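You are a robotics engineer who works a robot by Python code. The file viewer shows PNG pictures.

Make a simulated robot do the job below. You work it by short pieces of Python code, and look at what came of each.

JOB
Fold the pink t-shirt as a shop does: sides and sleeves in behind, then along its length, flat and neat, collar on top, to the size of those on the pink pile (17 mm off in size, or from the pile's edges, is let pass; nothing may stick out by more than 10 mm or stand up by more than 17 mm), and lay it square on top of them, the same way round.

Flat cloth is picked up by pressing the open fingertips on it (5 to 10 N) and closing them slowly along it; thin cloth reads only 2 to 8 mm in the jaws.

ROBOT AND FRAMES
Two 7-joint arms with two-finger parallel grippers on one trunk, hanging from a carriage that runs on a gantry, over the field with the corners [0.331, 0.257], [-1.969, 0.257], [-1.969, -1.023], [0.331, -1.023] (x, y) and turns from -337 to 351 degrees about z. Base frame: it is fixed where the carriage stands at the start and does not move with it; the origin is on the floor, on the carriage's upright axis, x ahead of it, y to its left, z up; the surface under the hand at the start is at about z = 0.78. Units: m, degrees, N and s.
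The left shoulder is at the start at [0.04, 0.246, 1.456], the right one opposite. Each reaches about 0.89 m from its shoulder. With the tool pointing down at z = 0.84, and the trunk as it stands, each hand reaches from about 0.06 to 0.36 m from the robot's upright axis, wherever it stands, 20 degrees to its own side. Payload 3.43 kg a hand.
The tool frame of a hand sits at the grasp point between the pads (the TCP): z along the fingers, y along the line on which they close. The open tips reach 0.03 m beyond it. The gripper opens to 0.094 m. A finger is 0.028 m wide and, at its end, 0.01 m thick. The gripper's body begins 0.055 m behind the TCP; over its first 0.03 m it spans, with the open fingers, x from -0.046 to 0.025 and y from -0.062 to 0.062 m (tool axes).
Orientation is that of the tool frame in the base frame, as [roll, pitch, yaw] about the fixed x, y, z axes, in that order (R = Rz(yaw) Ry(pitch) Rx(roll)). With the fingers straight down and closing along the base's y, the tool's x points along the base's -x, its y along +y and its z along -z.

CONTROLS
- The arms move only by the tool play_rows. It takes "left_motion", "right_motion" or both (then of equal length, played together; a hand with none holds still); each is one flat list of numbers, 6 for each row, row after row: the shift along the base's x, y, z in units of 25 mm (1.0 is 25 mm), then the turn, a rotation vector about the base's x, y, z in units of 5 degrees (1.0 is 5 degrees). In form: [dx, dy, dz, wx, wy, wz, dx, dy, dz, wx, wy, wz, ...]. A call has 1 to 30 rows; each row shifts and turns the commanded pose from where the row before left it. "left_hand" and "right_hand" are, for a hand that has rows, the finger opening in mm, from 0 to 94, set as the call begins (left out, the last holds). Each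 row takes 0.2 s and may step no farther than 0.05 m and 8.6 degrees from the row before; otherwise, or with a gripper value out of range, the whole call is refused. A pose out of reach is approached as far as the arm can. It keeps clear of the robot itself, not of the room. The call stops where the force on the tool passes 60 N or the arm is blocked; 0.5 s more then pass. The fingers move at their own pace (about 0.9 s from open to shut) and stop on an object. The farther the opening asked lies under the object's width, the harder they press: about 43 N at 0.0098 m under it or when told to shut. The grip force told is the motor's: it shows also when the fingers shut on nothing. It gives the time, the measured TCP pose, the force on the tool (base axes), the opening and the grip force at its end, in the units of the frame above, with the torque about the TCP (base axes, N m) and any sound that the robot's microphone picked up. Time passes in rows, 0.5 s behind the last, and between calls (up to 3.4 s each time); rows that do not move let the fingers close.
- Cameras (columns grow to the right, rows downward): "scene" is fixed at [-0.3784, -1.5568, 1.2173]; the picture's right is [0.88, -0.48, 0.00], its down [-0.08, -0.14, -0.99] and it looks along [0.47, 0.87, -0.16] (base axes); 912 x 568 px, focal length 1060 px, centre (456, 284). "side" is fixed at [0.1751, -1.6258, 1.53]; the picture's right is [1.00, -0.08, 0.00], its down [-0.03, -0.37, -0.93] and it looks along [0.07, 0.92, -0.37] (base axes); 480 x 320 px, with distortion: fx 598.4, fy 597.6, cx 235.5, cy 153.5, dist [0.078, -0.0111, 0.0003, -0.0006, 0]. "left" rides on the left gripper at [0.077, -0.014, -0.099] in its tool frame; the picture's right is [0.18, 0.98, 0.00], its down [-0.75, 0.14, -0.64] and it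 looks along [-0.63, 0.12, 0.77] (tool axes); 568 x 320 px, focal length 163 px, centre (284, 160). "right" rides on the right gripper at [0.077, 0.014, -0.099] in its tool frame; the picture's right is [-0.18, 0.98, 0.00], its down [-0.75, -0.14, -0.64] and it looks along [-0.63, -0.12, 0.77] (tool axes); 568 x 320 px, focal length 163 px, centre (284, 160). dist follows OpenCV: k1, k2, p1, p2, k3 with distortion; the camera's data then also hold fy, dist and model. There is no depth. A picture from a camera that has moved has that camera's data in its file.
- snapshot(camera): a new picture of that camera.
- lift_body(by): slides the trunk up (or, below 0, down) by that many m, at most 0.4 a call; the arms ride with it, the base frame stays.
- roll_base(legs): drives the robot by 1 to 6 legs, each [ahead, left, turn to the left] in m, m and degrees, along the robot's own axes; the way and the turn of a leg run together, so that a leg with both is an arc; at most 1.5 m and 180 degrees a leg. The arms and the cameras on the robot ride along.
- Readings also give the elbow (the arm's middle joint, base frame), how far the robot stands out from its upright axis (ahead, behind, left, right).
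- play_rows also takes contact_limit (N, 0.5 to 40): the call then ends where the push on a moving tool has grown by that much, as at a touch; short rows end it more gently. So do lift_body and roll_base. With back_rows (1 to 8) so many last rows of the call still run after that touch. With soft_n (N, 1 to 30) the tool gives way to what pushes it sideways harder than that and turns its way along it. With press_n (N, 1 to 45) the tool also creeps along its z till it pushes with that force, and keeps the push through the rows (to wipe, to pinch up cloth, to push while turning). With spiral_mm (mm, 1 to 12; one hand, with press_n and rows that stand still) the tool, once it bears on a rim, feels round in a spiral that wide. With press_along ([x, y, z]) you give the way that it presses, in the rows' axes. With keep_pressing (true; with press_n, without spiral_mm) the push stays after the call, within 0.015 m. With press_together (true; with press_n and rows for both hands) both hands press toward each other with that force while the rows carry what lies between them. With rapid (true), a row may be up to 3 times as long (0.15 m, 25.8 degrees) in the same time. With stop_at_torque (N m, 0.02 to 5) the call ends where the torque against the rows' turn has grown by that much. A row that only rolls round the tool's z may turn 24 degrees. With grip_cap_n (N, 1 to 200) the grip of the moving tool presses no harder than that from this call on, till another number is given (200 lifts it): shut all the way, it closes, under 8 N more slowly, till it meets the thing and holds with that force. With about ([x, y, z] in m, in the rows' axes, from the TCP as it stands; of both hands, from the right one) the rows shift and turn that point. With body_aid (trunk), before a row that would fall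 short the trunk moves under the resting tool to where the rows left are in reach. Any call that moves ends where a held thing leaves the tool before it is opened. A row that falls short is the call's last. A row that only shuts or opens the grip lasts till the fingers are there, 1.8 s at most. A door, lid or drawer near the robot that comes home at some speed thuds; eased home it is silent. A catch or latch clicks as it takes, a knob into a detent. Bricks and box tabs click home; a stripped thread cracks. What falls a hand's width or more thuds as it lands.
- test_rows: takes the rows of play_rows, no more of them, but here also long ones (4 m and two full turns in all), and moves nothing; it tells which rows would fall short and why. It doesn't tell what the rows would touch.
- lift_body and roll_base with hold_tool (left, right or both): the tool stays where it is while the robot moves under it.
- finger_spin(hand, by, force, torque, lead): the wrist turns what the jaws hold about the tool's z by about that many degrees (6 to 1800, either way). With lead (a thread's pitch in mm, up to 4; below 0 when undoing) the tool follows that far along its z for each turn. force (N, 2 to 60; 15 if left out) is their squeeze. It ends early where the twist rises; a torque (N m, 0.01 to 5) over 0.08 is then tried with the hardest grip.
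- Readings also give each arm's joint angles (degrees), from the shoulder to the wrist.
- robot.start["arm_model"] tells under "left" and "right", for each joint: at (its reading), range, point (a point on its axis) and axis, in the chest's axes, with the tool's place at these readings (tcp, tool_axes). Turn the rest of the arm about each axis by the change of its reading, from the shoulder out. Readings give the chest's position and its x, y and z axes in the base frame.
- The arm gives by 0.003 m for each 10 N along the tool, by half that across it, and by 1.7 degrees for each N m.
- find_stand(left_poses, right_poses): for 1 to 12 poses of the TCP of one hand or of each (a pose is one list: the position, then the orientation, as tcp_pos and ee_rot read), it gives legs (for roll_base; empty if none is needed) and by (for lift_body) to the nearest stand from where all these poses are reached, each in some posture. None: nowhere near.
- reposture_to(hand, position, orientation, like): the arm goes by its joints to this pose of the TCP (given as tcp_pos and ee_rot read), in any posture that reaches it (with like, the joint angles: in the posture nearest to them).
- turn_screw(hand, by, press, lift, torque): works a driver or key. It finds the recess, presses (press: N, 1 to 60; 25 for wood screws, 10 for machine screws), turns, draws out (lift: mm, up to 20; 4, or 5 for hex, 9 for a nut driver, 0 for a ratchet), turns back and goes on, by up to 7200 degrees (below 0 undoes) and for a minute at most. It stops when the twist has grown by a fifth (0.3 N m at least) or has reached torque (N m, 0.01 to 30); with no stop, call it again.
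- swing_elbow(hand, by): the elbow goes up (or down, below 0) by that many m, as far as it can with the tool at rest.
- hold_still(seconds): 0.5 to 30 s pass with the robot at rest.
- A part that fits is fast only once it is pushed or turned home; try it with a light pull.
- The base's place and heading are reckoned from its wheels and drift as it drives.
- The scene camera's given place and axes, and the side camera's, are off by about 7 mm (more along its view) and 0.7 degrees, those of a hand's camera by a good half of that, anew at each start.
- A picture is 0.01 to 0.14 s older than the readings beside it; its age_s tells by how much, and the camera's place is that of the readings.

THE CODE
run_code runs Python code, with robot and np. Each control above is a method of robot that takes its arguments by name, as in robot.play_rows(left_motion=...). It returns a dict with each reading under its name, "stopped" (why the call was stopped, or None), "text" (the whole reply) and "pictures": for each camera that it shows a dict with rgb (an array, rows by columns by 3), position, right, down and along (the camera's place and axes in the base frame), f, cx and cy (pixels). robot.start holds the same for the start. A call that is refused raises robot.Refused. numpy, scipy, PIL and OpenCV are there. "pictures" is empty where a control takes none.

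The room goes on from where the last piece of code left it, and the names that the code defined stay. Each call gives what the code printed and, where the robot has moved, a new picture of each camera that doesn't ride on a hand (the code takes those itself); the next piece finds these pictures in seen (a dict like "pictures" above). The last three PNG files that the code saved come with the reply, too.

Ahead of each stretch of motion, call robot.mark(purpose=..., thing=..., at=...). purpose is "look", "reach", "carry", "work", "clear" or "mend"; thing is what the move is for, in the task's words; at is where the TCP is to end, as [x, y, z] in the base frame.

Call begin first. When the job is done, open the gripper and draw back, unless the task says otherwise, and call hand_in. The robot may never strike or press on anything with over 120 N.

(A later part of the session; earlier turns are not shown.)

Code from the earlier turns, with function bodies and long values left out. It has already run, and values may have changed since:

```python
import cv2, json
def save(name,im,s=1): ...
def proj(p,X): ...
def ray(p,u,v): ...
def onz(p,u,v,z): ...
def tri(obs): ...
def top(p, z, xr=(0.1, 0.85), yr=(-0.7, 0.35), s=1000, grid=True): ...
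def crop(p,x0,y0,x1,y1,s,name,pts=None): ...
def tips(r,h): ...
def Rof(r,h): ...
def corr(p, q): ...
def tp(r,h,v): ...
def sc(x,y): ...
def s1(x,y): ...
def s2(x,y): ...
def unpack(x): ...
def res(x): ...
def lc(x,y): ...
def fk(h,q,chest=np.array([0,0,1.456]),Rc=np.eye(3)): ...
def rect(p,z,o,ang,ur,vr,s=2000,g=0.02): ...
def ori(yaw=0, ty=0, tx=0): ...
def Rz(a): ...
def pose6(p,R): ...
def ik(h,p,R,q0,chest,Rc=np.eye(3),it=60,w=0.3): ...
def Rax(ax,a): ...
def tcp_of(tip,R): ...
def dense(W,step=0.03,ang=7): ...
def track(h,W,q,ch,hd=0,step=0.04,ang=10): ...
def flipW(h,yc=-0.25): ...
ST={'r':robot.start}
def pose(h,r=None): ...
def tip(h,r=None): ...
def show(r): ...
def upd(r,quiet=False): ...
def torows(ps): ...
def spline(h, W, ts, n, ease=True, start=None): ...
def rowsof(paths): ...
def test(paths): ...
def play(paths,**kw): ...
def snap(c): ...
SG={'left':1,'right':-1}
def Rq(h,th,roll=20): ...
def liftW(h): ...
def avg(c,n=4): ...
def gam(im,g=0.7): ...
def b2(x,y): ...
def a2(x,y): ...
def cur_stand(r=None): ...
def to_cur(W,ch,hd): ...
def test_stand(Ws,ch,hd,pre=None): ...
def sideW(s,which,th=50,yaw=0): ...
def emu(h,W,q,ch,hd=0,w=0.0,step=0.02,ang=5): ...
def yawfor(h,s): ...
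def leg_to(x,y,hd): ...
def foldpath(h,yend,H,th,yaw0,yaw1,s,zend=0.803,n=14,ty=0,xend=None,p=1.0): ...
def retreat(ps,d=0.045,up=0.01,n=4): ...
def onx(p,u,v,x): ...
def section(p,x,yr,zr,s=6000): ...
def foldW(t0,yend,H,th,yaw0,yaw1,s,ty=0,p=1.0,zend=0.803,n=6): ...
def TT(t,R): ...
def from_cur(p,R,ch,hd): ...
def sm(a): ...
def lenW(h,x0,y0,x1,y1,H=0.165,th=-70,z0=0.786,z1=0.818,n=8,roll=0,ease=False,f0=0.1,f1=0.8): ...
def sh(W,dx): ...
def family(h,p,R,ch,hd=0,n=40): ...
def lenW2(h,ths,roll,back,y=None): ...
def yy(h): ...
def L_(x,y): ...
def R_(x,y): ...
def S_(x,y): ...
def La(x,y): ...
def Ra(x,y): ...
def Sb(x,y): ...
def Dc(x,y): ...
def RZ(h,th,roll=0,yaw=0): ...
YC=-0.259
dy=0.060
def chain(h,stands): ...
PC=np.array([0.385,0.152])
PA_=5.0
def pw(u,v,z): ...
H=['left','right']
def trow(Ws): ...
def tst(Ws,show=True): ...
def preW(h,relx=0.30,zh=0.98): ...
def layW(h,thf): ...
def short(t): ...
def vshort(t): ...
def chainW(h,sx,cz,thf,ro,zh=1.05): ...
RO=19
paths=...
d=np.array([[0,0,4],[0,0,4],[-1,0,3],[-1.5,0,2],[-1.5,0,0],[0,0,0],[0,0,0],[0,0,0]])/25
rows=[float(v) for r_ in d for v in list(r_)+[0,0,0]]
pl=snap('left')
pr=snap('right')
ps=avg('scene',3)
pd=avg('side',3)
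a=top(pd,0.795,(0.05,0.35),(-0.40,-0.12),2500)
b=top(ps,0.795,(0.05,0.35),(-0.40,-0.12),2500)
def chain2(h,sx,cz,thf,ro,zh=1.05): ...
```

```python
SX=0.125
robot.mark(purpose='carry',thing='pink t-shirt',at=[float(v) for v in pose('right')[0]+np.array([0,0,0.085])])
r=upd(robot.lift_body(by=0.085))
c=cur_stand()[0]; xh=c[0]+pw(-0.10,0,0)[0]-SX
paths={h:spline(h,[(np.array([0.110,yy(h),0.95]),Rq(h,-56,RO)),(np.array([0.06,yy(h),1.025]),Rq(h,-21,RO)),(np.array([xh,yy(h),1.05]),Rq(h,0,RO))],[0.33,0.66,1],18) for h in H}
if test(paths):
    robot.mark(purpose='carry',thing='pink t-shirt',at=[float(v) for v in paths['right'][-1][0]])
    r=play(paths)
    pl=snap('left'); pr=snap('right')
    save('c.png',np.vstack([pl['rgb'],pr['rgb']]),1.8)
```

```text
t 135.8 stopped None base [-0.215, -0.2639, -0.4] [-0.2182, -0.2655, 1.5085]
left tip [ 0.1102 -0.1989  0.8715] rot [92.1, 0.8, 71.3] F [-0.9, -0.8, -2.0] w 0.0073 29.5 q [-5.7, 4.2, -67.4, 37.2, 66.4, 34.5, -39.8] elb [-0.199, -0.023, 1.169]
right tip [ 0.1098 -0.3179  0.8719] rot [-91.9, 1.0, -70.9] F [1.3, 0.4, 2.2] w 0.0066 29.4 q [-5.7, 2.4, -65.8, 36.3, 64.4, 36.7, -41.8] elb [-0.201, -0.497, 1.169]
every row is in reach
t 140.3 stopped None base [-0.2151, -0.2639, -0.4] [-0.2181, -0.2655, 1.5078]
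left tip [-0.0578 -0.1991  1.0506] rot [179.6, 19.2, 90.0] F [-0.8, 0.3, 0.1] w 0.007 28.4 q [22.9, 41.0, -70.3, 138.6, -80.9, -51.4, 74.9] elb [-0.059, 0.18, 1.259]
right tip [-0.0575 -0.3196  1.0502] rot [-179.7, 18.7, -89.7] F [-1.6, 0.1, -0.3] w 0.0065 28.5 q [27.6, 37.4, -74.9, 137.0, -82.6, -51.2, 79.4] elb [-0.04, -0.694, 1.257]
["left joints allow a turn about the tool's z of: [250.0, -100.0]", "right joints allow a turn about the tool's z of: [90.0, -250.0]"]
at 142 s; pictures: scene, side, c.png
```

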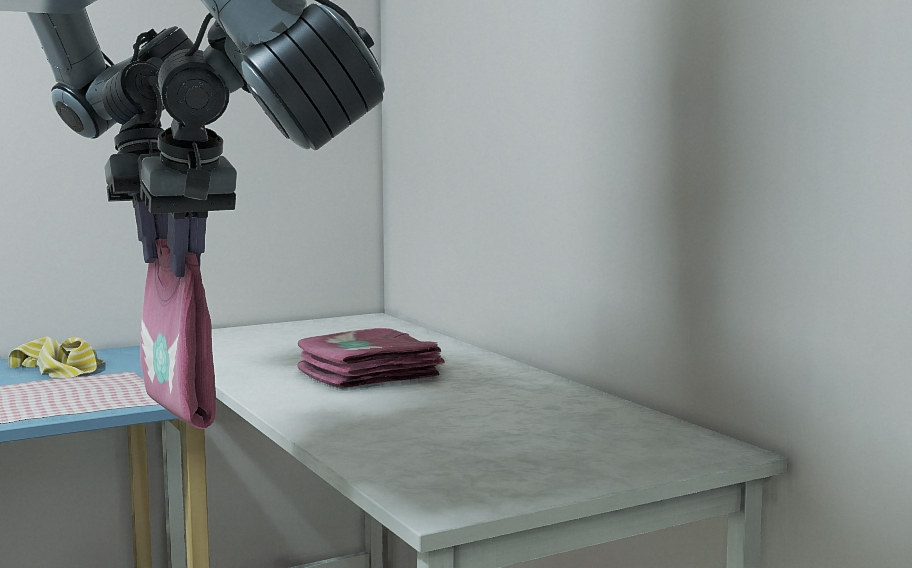

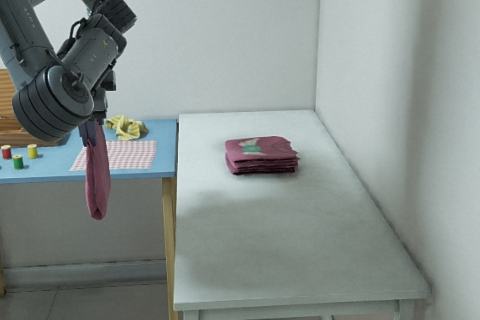

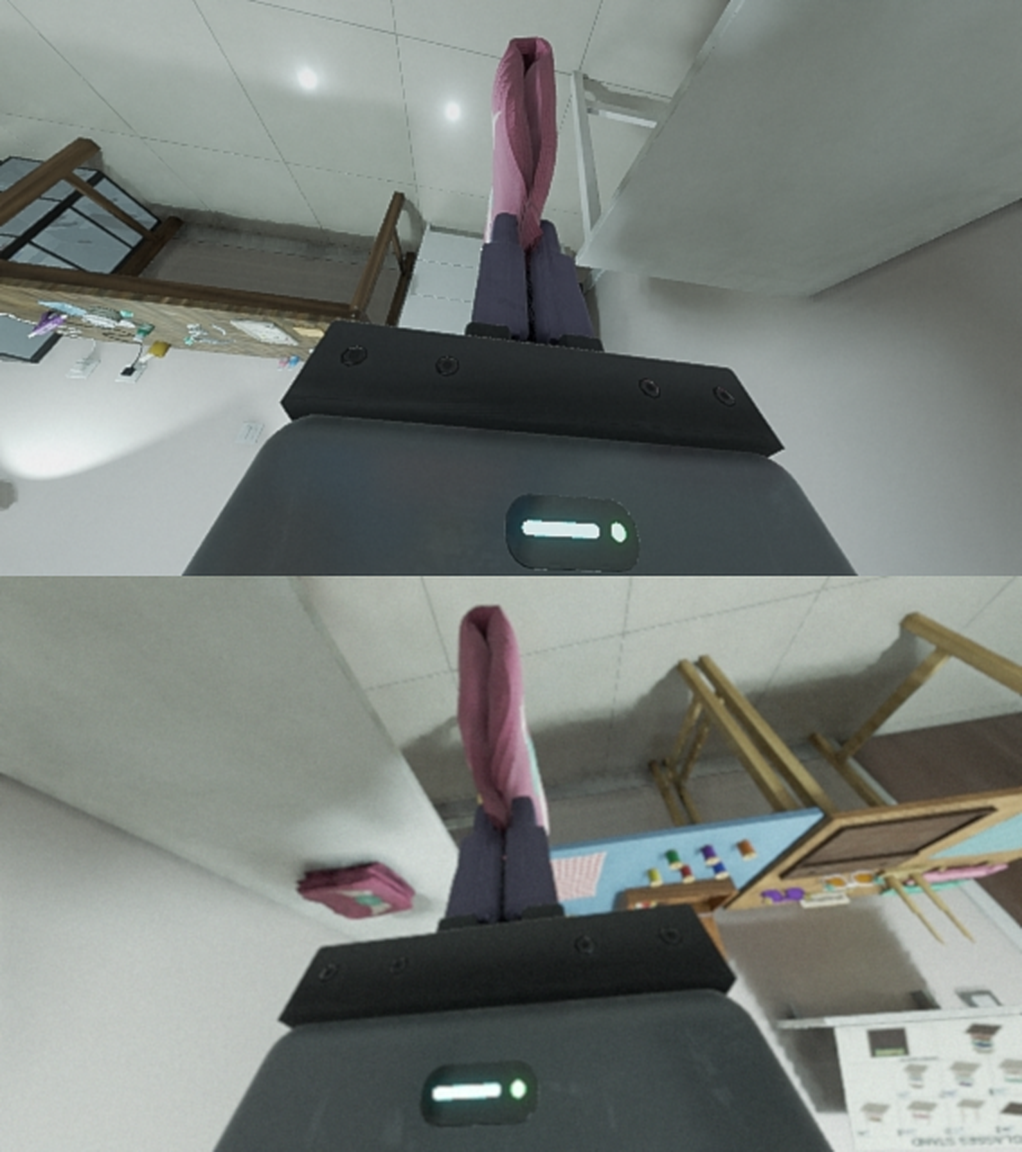

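```python
ps=avg('scene',3); pd=avg('side',3)
def plane(p,O,U,V,ur,vr,s):
    us=np.arange(ur[0],ur[1],1/s); vs=np.arange(vr[1],vr[0],-1/s)
    A,B=np.meshgrid(us,vs); W=np.array(O)+A[...,None]*np.array(U)+B[...,None]*np.array(V)
    uv,zz=proj(p,W); uv[zz<=0.01]=-10
    im=cv2.remap(np.ascontiguousarray(p['rgb']),(uv[...,0]-0.5).astype(np.float32),(uv[...,1]-0.5).astype(np.float32),cv2.INTER_CUBIC)
    o=im.copy()
    for u in np.arange(np.ceil(ur[0]*50)/50,ur[1],0.02):
        c=int(round((u-ur[0])*s)); cv2.line(o,(c,0),(c,im.shape[0]),(0,0,255),1)
    for v in np.arange(np.ceil(vr[0]*50)/50,vr[1],0.02):
        r_=int(round((vr[1]-v)*s)); cv2.line(o,(0,r_),(im.shape[1],r_),(0,0,255),1)
    im=cv2.addWeighted(im,0.8,o,0.2,0)
    for u in np.arange(np.ceil(ur[0]*50)/50,ur[1],0.02):
        c=int(round((u-ur[0])*s)); cv2.putText(im,'%d'%round(u*1000),(c+1,12),0,0.4,(255,255,0),1)
    for v in np.arange(np.ceil(vr[0]*50)/50,vr[1],0.02):
        r_=int(round((vr[1]-v)*s)); cv2.putText(im,'%d'%round(v*1000),(2,r_-2),0,0.4,(255,255,0),1)
    return im
a=plane(ps,(-0.066,YC,0),(0,-1,0),(0,0,1),(-0.14,0.14),(0.83,1.11),2500)
b=plane(pd,(-0.058,YC-0.09,0),(1,0,0),(0,0,1),(-0.07,0.07),(0.83,1.11),2500)
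save('a.png',np.hstack([a,b]))
save('b.png',crop(ps,110,220,250,440,4.5,None))
ch=np.array([SX,0.152-(0.385-SX)*np.tan(np.radians(5)),1.508])
print(ch,leg_to(ch[0],ch[1],5))
cw={h:chain2(h,SX,1.508,40,RO) for h in H}
print(test_stand({h:cw[h][1] for h in H},ch,5))
```

```text
[0.125  0.1293 1.508 ] [0.359038836379099, 0.3805728781877051, 5.326582406367751]
every row is in reach
at 142 s; pictures: scene, side, a.png, b.png
```

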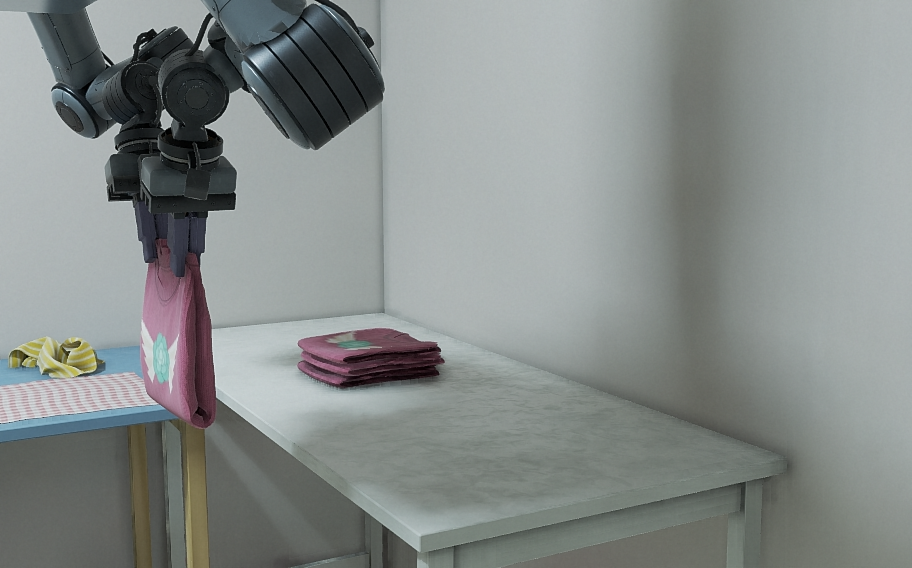

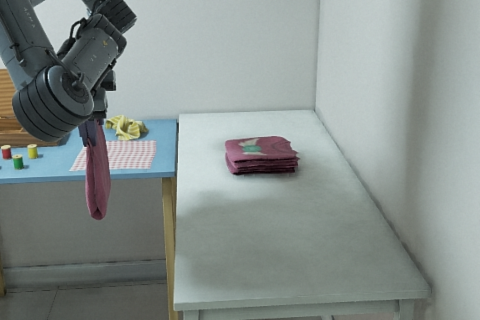

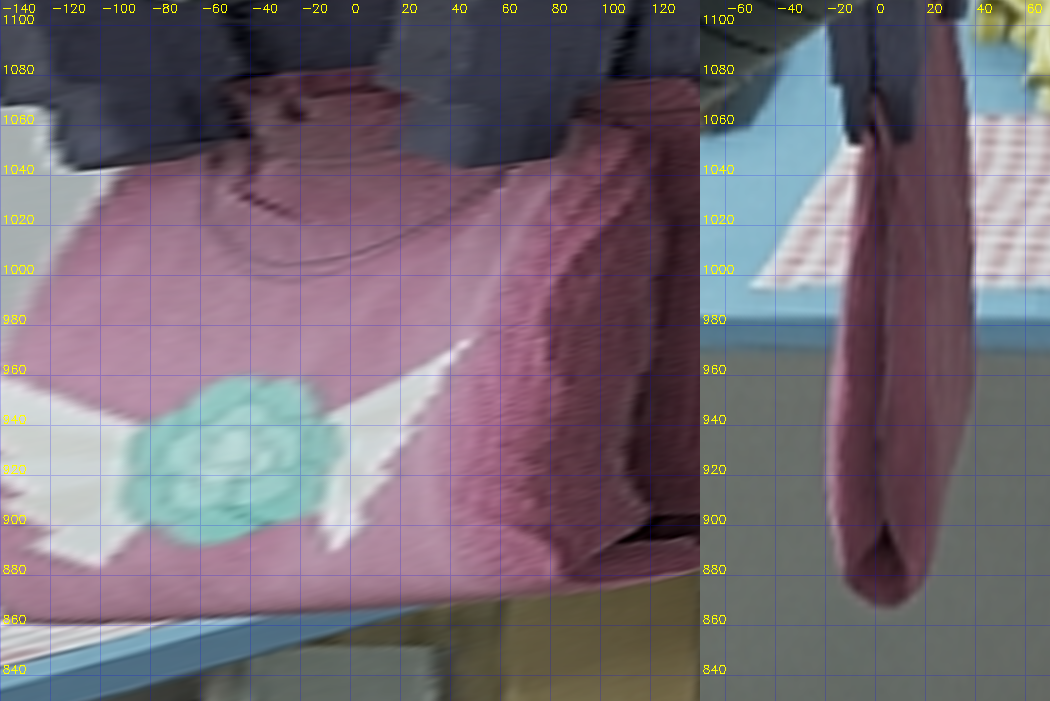

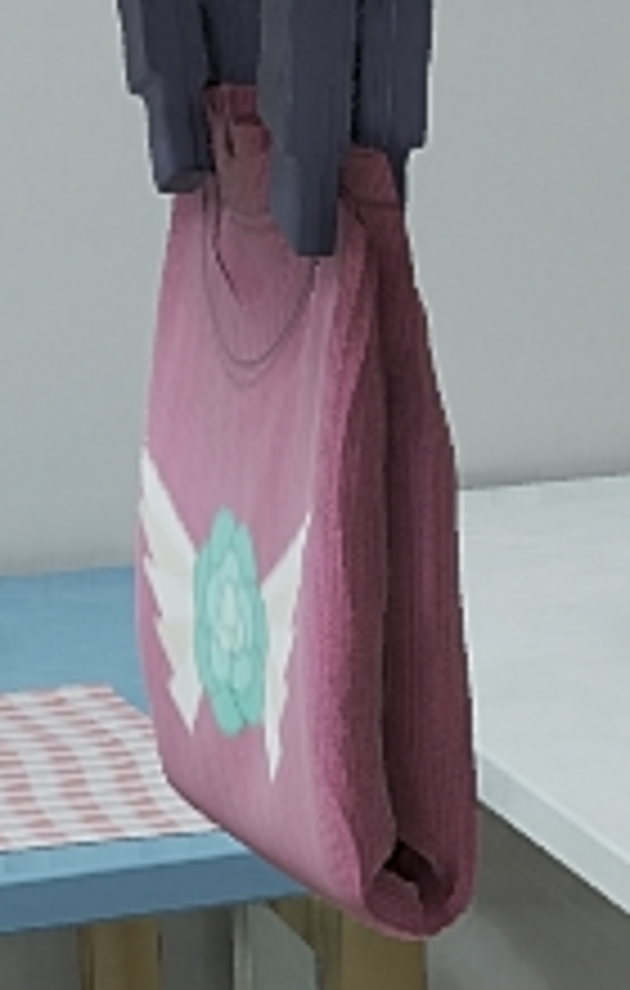

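```python
tg=pw(-0.10,-dy,1.08)
robot.mark(purpose='carry',thing='pink t-shirt',at=[float(v) for v in tg])
r=upd(robot.roll_base(legs=[leg_to(ch[0],ch[1],5)]))
print(cur_stand())
def uv(p): 
    d=Rz(-PA_)[:2,:2]@(np.array(p[:2])-PC); return np.round(np.r_[d,p[2]],4)
print(uv(tip('left')),uv(tip('right')))
pl=snap('left'); pr=snap('right')
save('c.png',np.vstack([pl['rgb'],pr['rgb']]),1.8)
```

```text
t 144.9 stopped None base [0.1173, 0.116, 5.1] [0.1196, 0.116, 1.5078]
left tip [0.2729 0.197  1.0505] rot [179.6, 19.1, 95.2] F [-1.1, -0.3, -0.9] w 0.007 28.0 q [22.8, 41.1, -70.3, 138.6, -80.9, -51.5, 74.8] elb [0.237, 0.574, 1.259]
right tip [0.2845 0.0769 1.05  ] rot [-179.7, 18.8, -84.5] F [-1.2, 0.0, 0.0] w 0.0065 28.2 q [27.6, 37.4, -74.9, 137.0, -82.6, -51.2, 79.4] elb [0.336, -0.295, 1.257]
(array([0.1196, 0.116 , 1.5078]), np.float64(4.870223317965492))
[-0.1077  0.0546  1.0505] [-0.1066 -0.066   1.05  ]
at 145 s; pictures: scene, side, c.png
```

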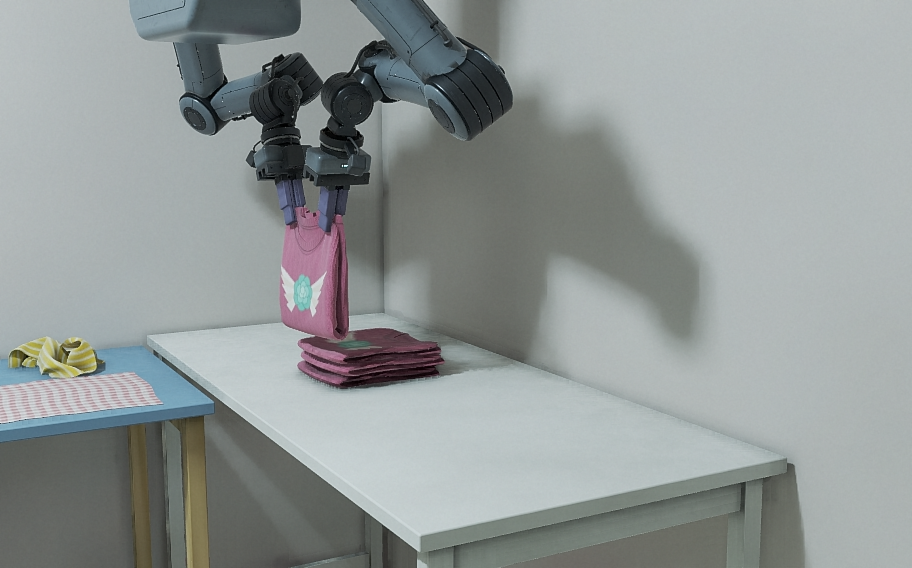

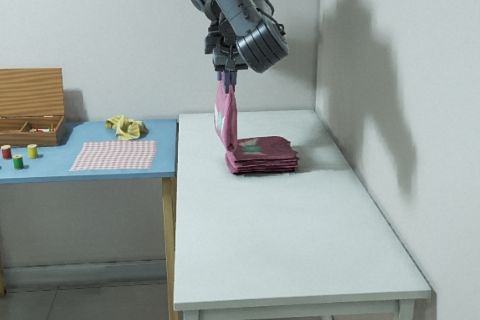

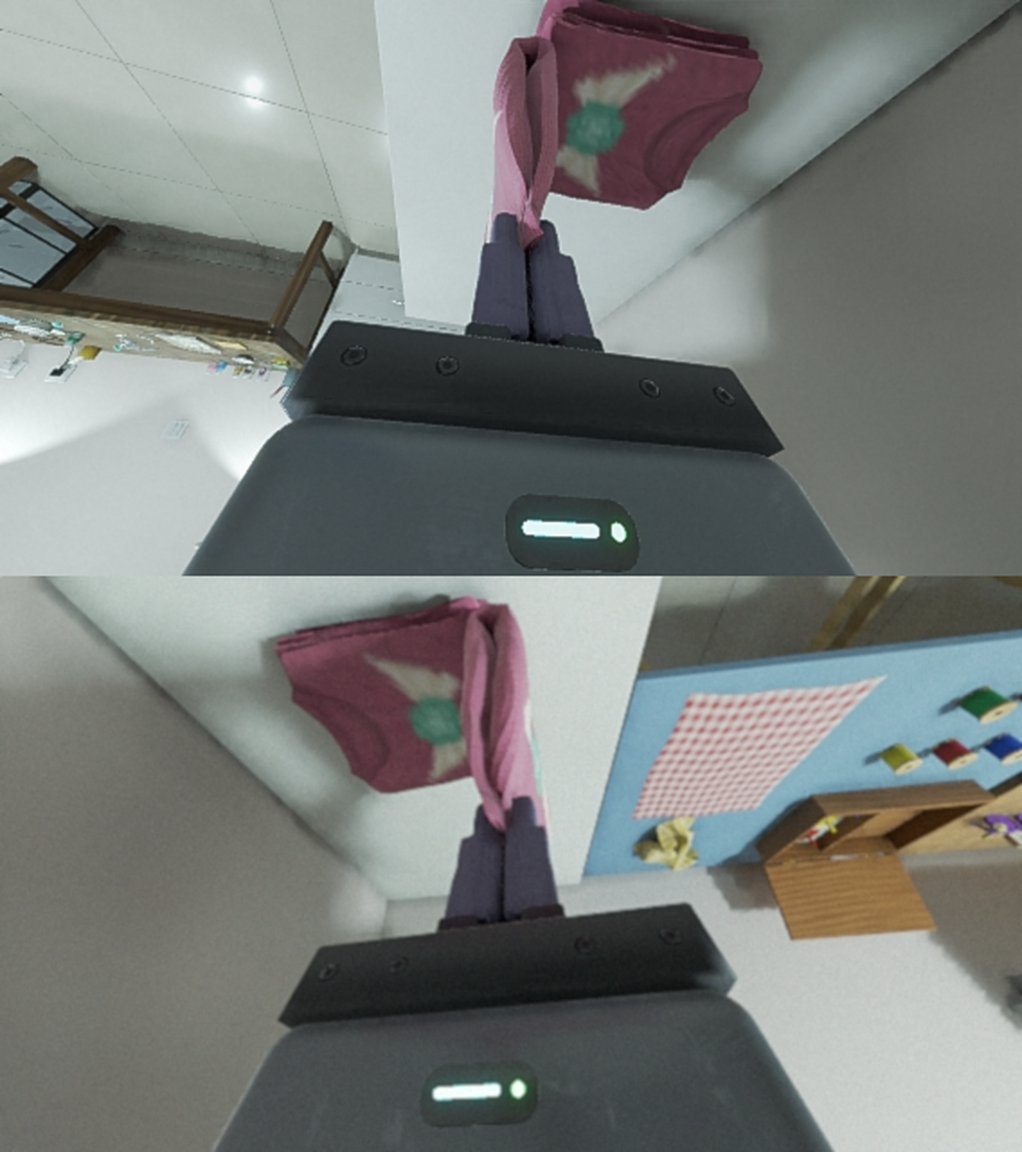

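```python
ps=avg('scene',4); pd=avg('side',4); pl=avg('left',4); pr=avg('right',4)
EU=Rz(PA_)@np.array([1.,0,0]); EV=Rz(PA_)@np.array([0,1.,0]); EZ=np.array([0,0,1.])
def ptop(p,z,s=2300,ur=(-0.15,0.15),vr=(-0.14,0.14)): return plane(p,np.r_[PC,z],EU,EV,ur,vr,s)
def br(im,g=0.7): return (255*(im/255.)**g).astype(np.uint8)
save('a.png',np.hstack([br(ptop(pl,0.836)),br(ptop(pr,0.836))]))
pts=[]
for h in H:
    p,R=pose(h); t=tip(h)
    for s in (-1,1):
        for e in (-1,1): pts.append(t+R[:,1]*s*0.0135+R[:,0]*e*0.012)
save('b.png',np.hstack([crop(ps,260,180,460,400,4,None,pts),crop(pd,190,60,310,180,7.34,None,pts)[:880]]))
```

```text
at 145 s; pictures: a.png, b.png
```

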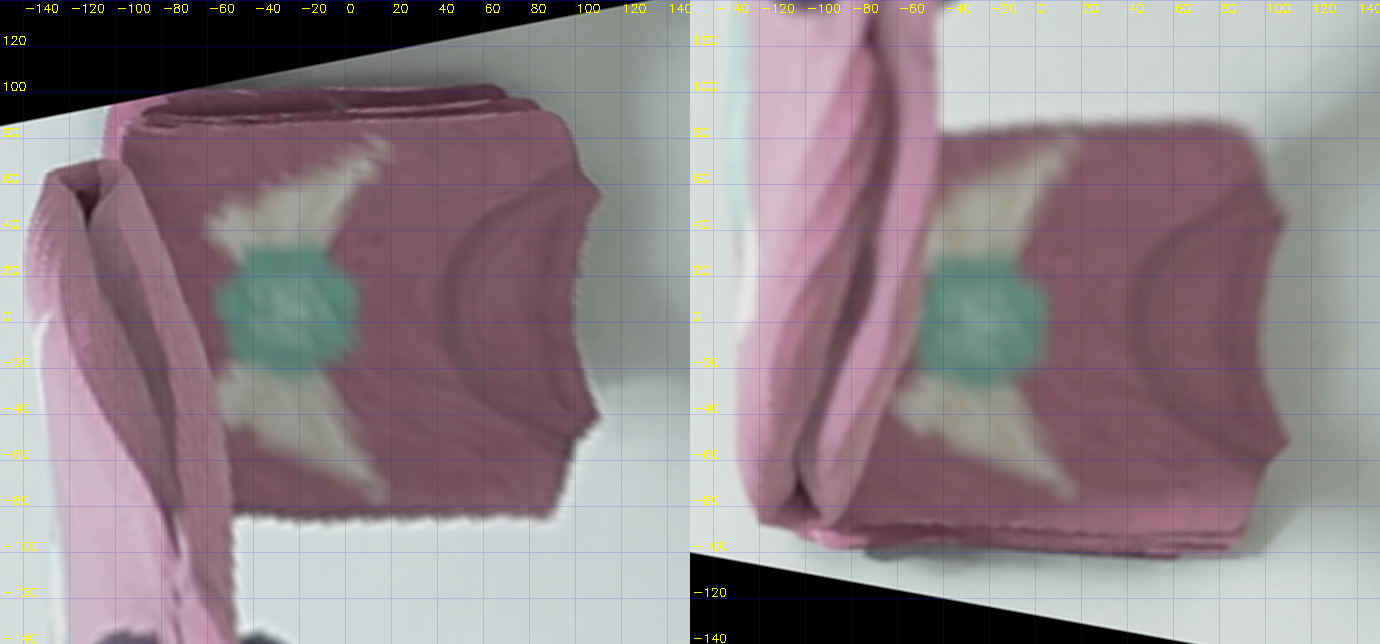

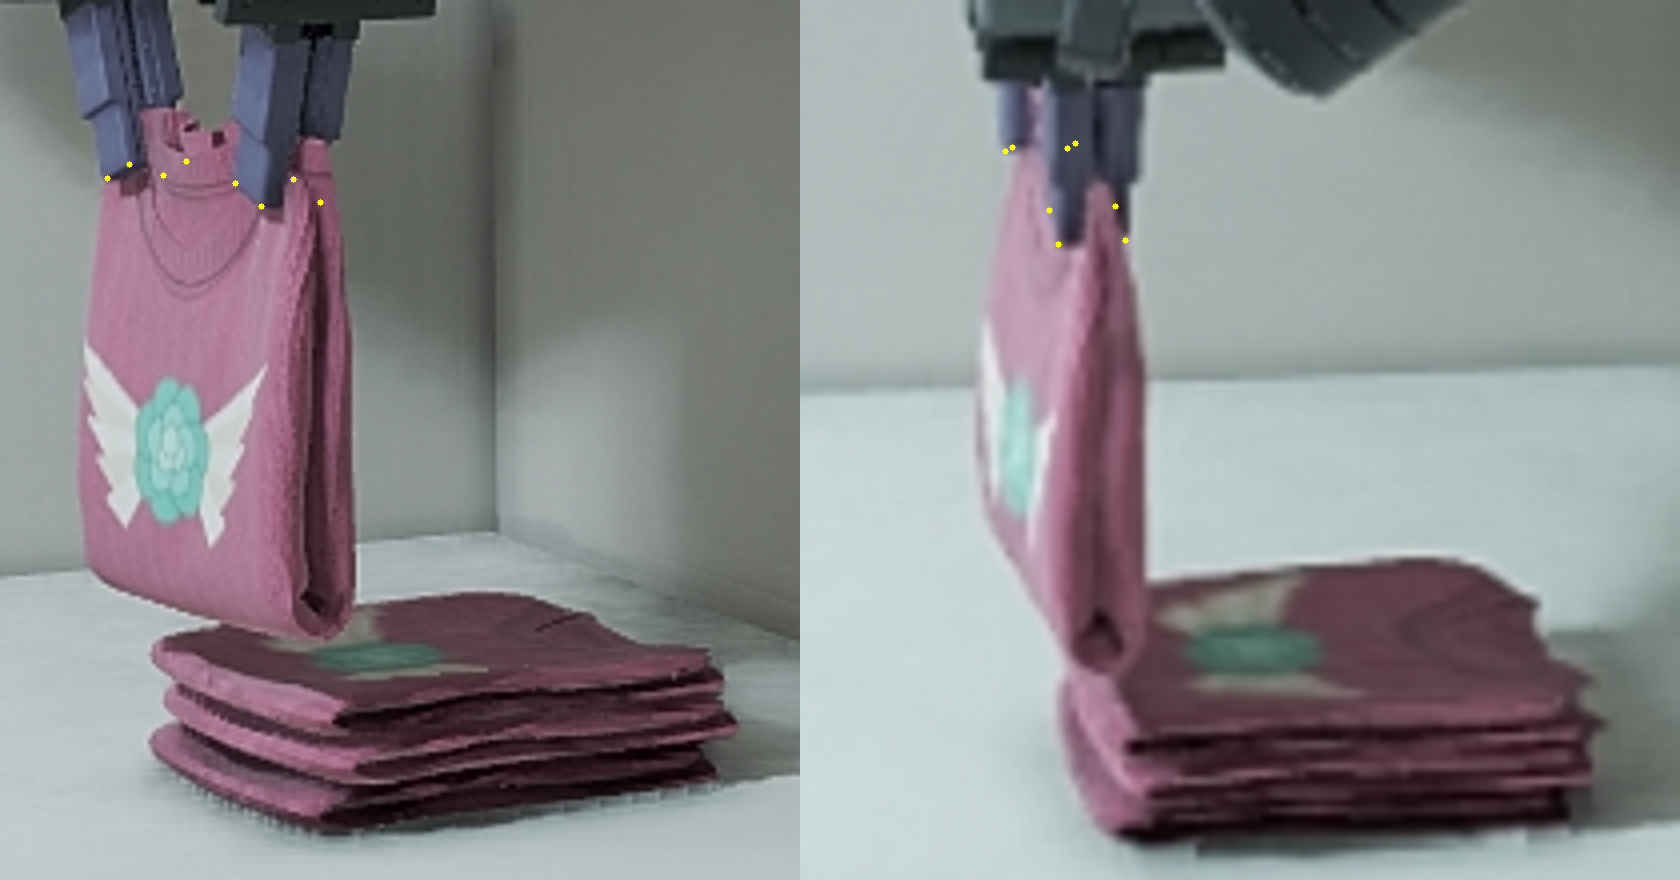

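```python
V0=0.002
def LW(h,L): return [(pw(u,V0+SG[h]*dy,z),RZ(h,th,RO,PA_+0.3)) for u,z,th in L]
L1=[(-0.108,1.016,8),(-0.055,1.003,20),(0.008,0.964,32)]
L2=[(0.050,0.908,38),(0.064,0.862,40)]
L3=[(0.115,0.885,28)]
print(tst({h:LW(h,L1+L2+L3) for h in H},False)['text'])
paths={h:spline(h,LW(h,L1),[0.3,0.63,1],16) for h in H}
if test(paths):
    robot.mark(purpose='carry',thing='pink t-shirt',at=[float(v) for v in TT(*LW('right',L2)[-1])[0]])
    r=play(paths)
    print(uv(tip('left')),uv(tip('right')))
    ps=avg('scene',3); pd=avg('side',3); pl=avg('left',2); pr=avg('right',2)
    save('a.png',np.hstack([br(ptop(pl,0.845)),br(ptop(pr,0.845))]))
    save('b.png',np.hstack([crop(ps,270,220,490,400,4,None),crop(pd,200,80,320,180,7.2,None)[:720]]))
    save('c.png',np.vstack([pl['rgb'],pr['rgb']]),1.8)
```

```text
every row is in reach
every row is in reach
t 149.6 stopped None base [0.1176, 0.1163, 5.1] [0.1197, 0.1161, 1.5075]
left tip [0.3867 0.214  0.9642] rot [-146.6, 16.3, 105.6] F [-1.1, -2.2, 0.3] w 0.007 28.0 q [51.0, 31.0, -89.3, 88.8, -70.6, 4.5, 57.5] elb [0.364, 0.532, 1.315]
right tip [0.3975 0.095  0.9644] rot [146.6, 15.9, -95.0] F [-0.9, -1.9, 0.2] w 0.0065 28.7 q [52.3, 26.2, -90.8, 86.6, -70.2, 4.5, 59.8] elb [0.441, -0.226, 1.3131]
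["left joints allow a turn about the tool's z of: [250.0, -120.0]", "right joints allow a turn about the tool's z of: [110.0, -260.0]"]
[0.0071 0.0616 0.9642] [ 0.0075 -0.0579  0.9644]
at 150 s; pictures: scene, side, a.png, b.png, c.png
```

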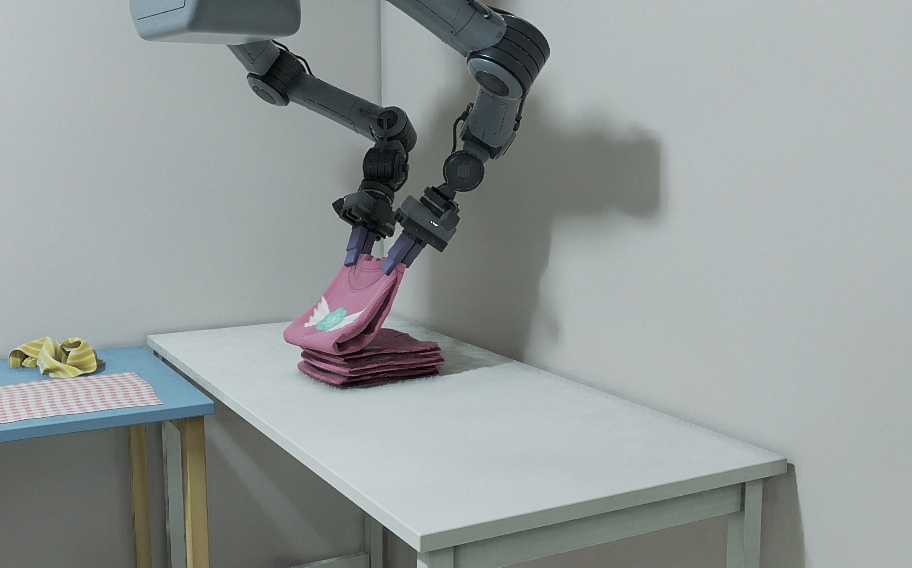

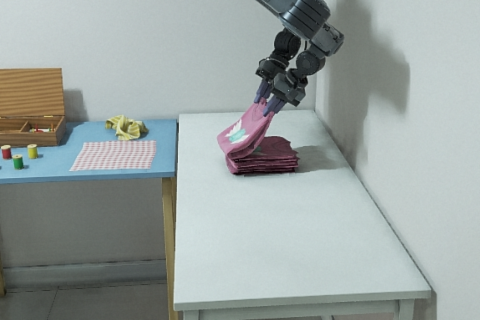

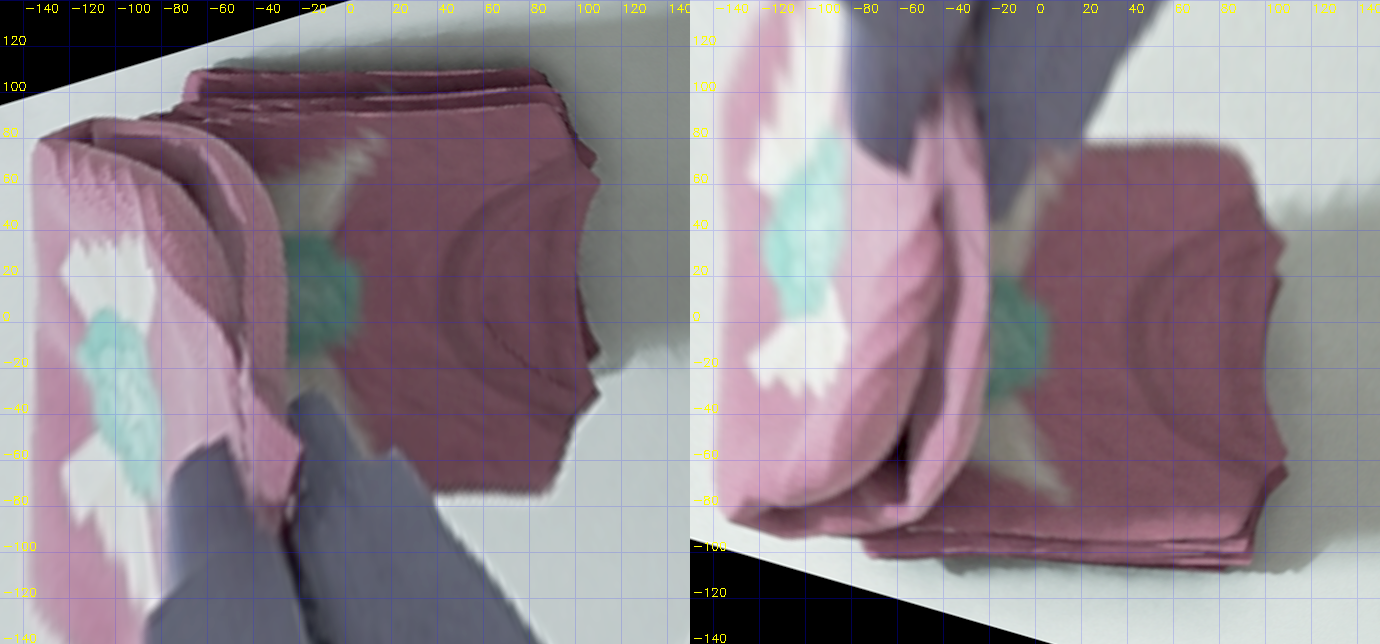

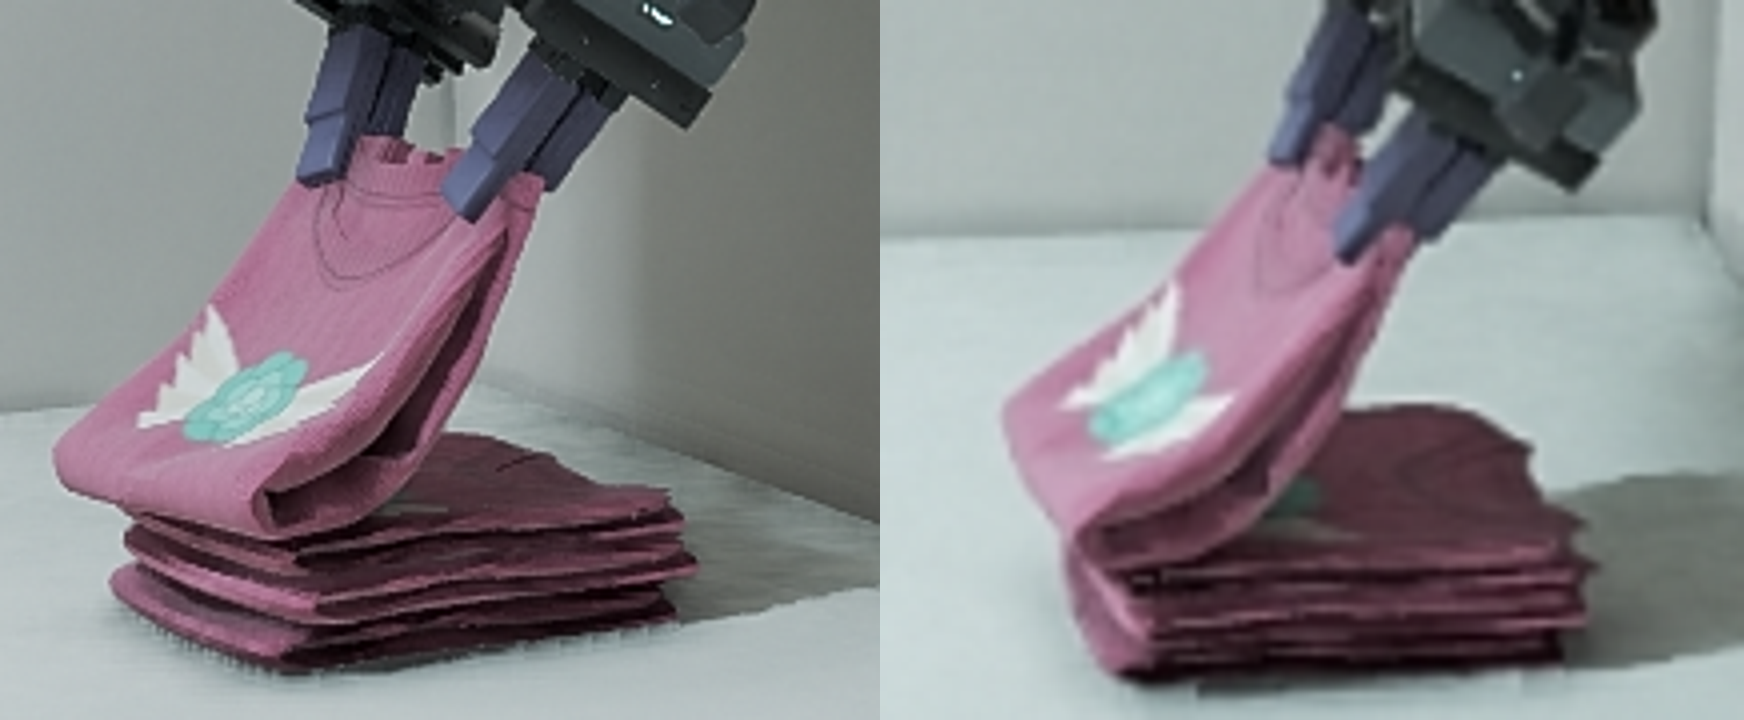

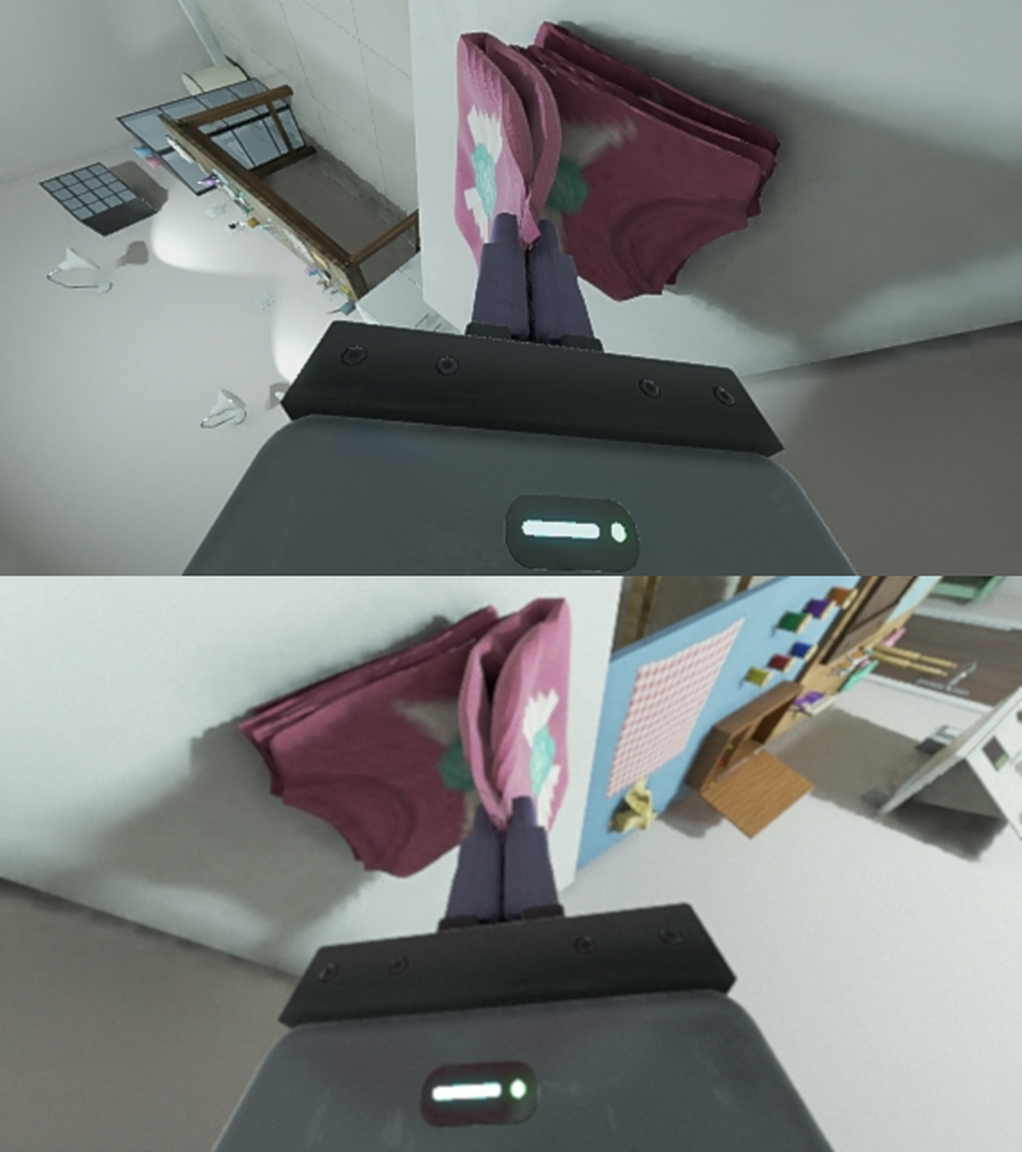

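```python
def pside(p,v,s=3000,ur=(-0.15,0.15),zr=(0.77,0.99)): return plane(p,pw(0,v,0),EU,EZ,ur,zr,s)
save('a.png',np.hstack([br(pside(ps,-0.088)),br(pside(pd,-0.088))]))
save('b.png',np.hstack([br(pside(pr,-0.088)),br(pside(pl,0.088))]))
```

```text
at 150 s; pictures: a.png, b.png
```

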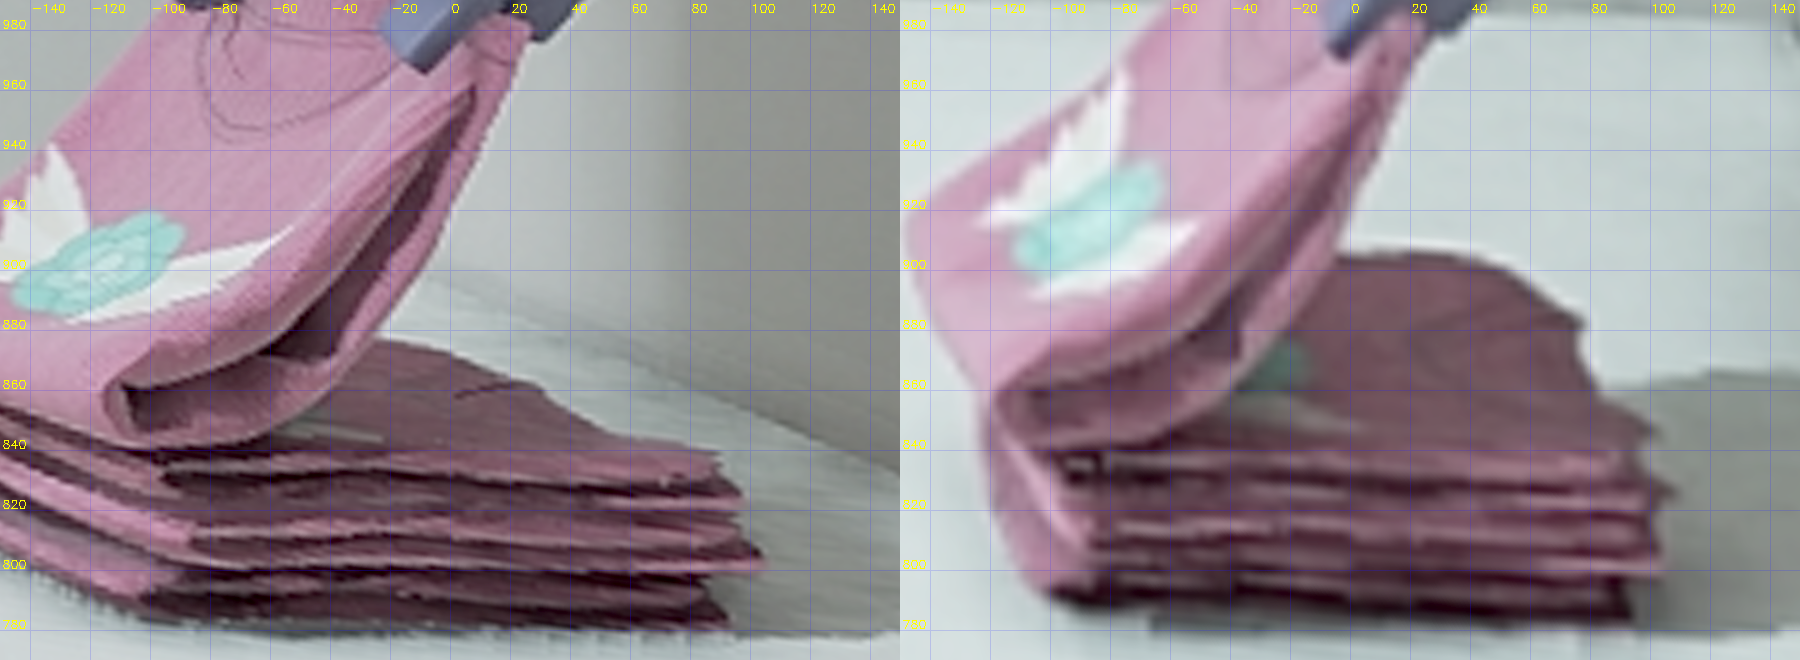

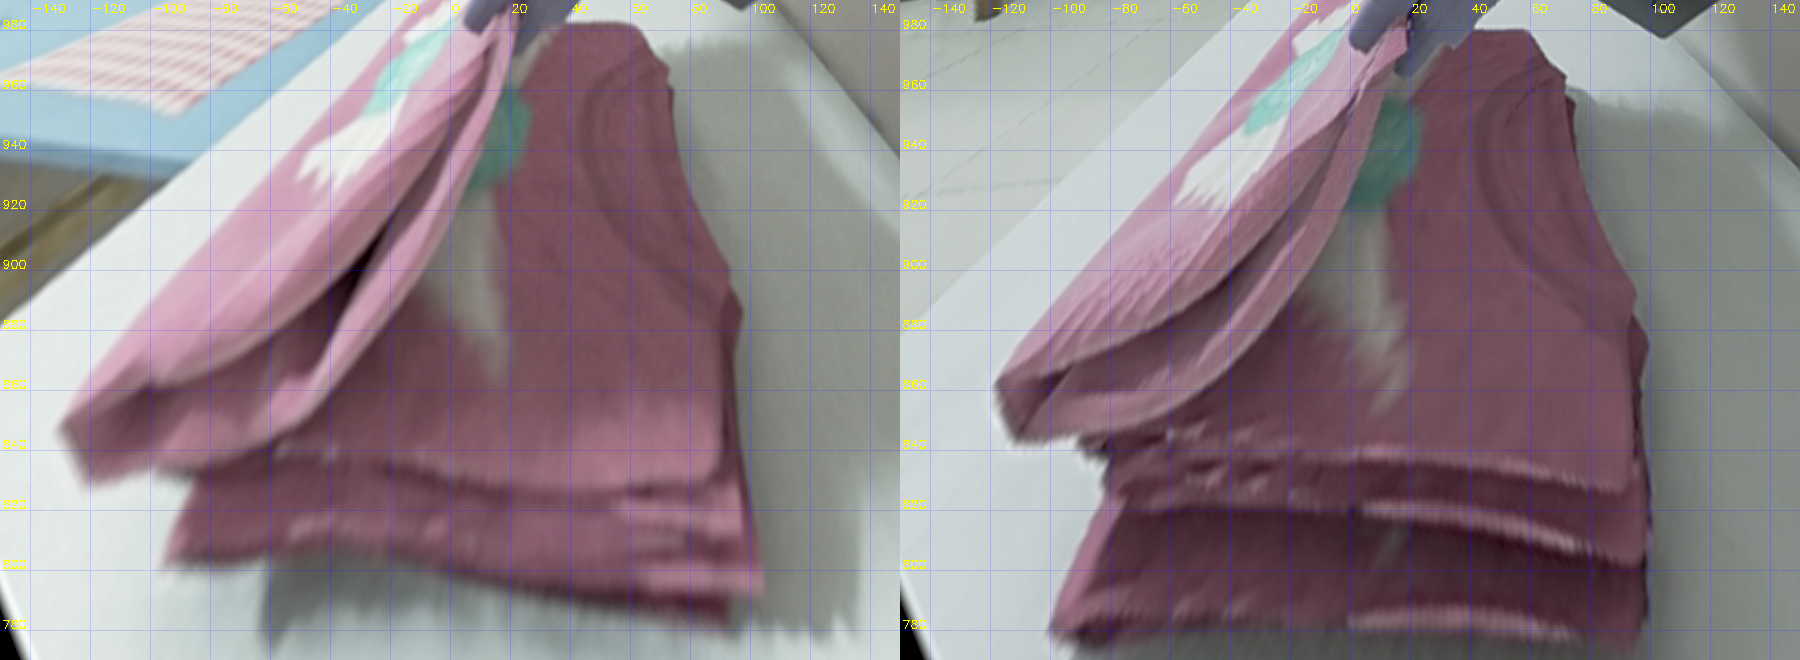

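```python
c,hd=cur_stand()
def joints(h): return np.array(ST['r'][h+'_joint angles'])
pts=[]
for h in H:
    T,RT,Pj,Aj=fk(h,joints(h),c,Rz(hd)); print(h,np.round(Pj[3:],3).tolist(),np.round(Aj[4],2)); pts+=list(Pj[3:])
    for thE in [40,34,30]:
        L=[(0.058,0.912,min(thE,36)),(0.071,0.858,thE),(0.118,0.880,thE-16)]
        W=[pose(h)]+[TT(*w) for w in LW(h,L)]
        res=emu(h,W,joints(h),c,hd,w=0.0)
        print(thE,'max x of elbow,q5,q6',np.round(np.max([r_[3][3:6,0] for r_ in res],0),3),'end q',res[-1][0].round(), 'err',round(max(r_[1] for r_ in res),4))
save('a.png',np.hstack([crop(pd,230,0,380,150,6,None,pts),crop(ps,320,0,570,250,3.6,None,pts)]))
for u,v in [(456,192),(440,165),(470,150)]: pass
# wall line from the side picture: table's far edge
print([np.round(onz(pd,u,v,0.779),3) for u,v in [(431,291),(316,110)]])
```

```text
left [[0.364, 0.532, 1.315], [0.522, 0.322, 1.206], [0.489, 0.296, 1.14], [0.463, 0.276, 1.096]] [-0.61 -0.59  0.53]
40 max x of elbow,q5,q6 [0.403 0.618 0.582] end q [ 45.  14. -73.  46. -75.  -6.  26.] err 0.0085
34 max x of elbow,q5,q6 [0.396 0.588 0.56 ] end q [ 52.  21. -94.  63. -59.   3.  40.] err 0.0002
30 max x of elbow,q5,q6 [0.389 0.574 0.547] end q [ 51.  23. -94.  69. -56.  -2.  41.] err 0.0
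right [[0.441, -0.226, 1.313], [0.551, 0.015, 1.208], [0.514, 0.034, 1.141], [0.485, 0.049, 1.097]] [ 0.73 -0.43 -0.53]
40 max x of elbow,q5,q6 [0.453 0.63  0.601] end q [ 51. -23. -87.   2. -82.  17. -13.] err 0.2371
34 max x of elbow,q5,q6 [0.452 0.61  0.583] end q [ 53.  16. -95.  60. -59.   3.  42.] err 0.0003
30 max x of elbow,q5,q6 [0.449 0.598 0.571] end q [ 52.  19. -96.  66. -55.  -1.  43.] err 0.0001
[array([ 0.667, -0.571,  0.779]), array([0.682, 0.697, 0.779])]
at 150 s; pictures: a.png
```

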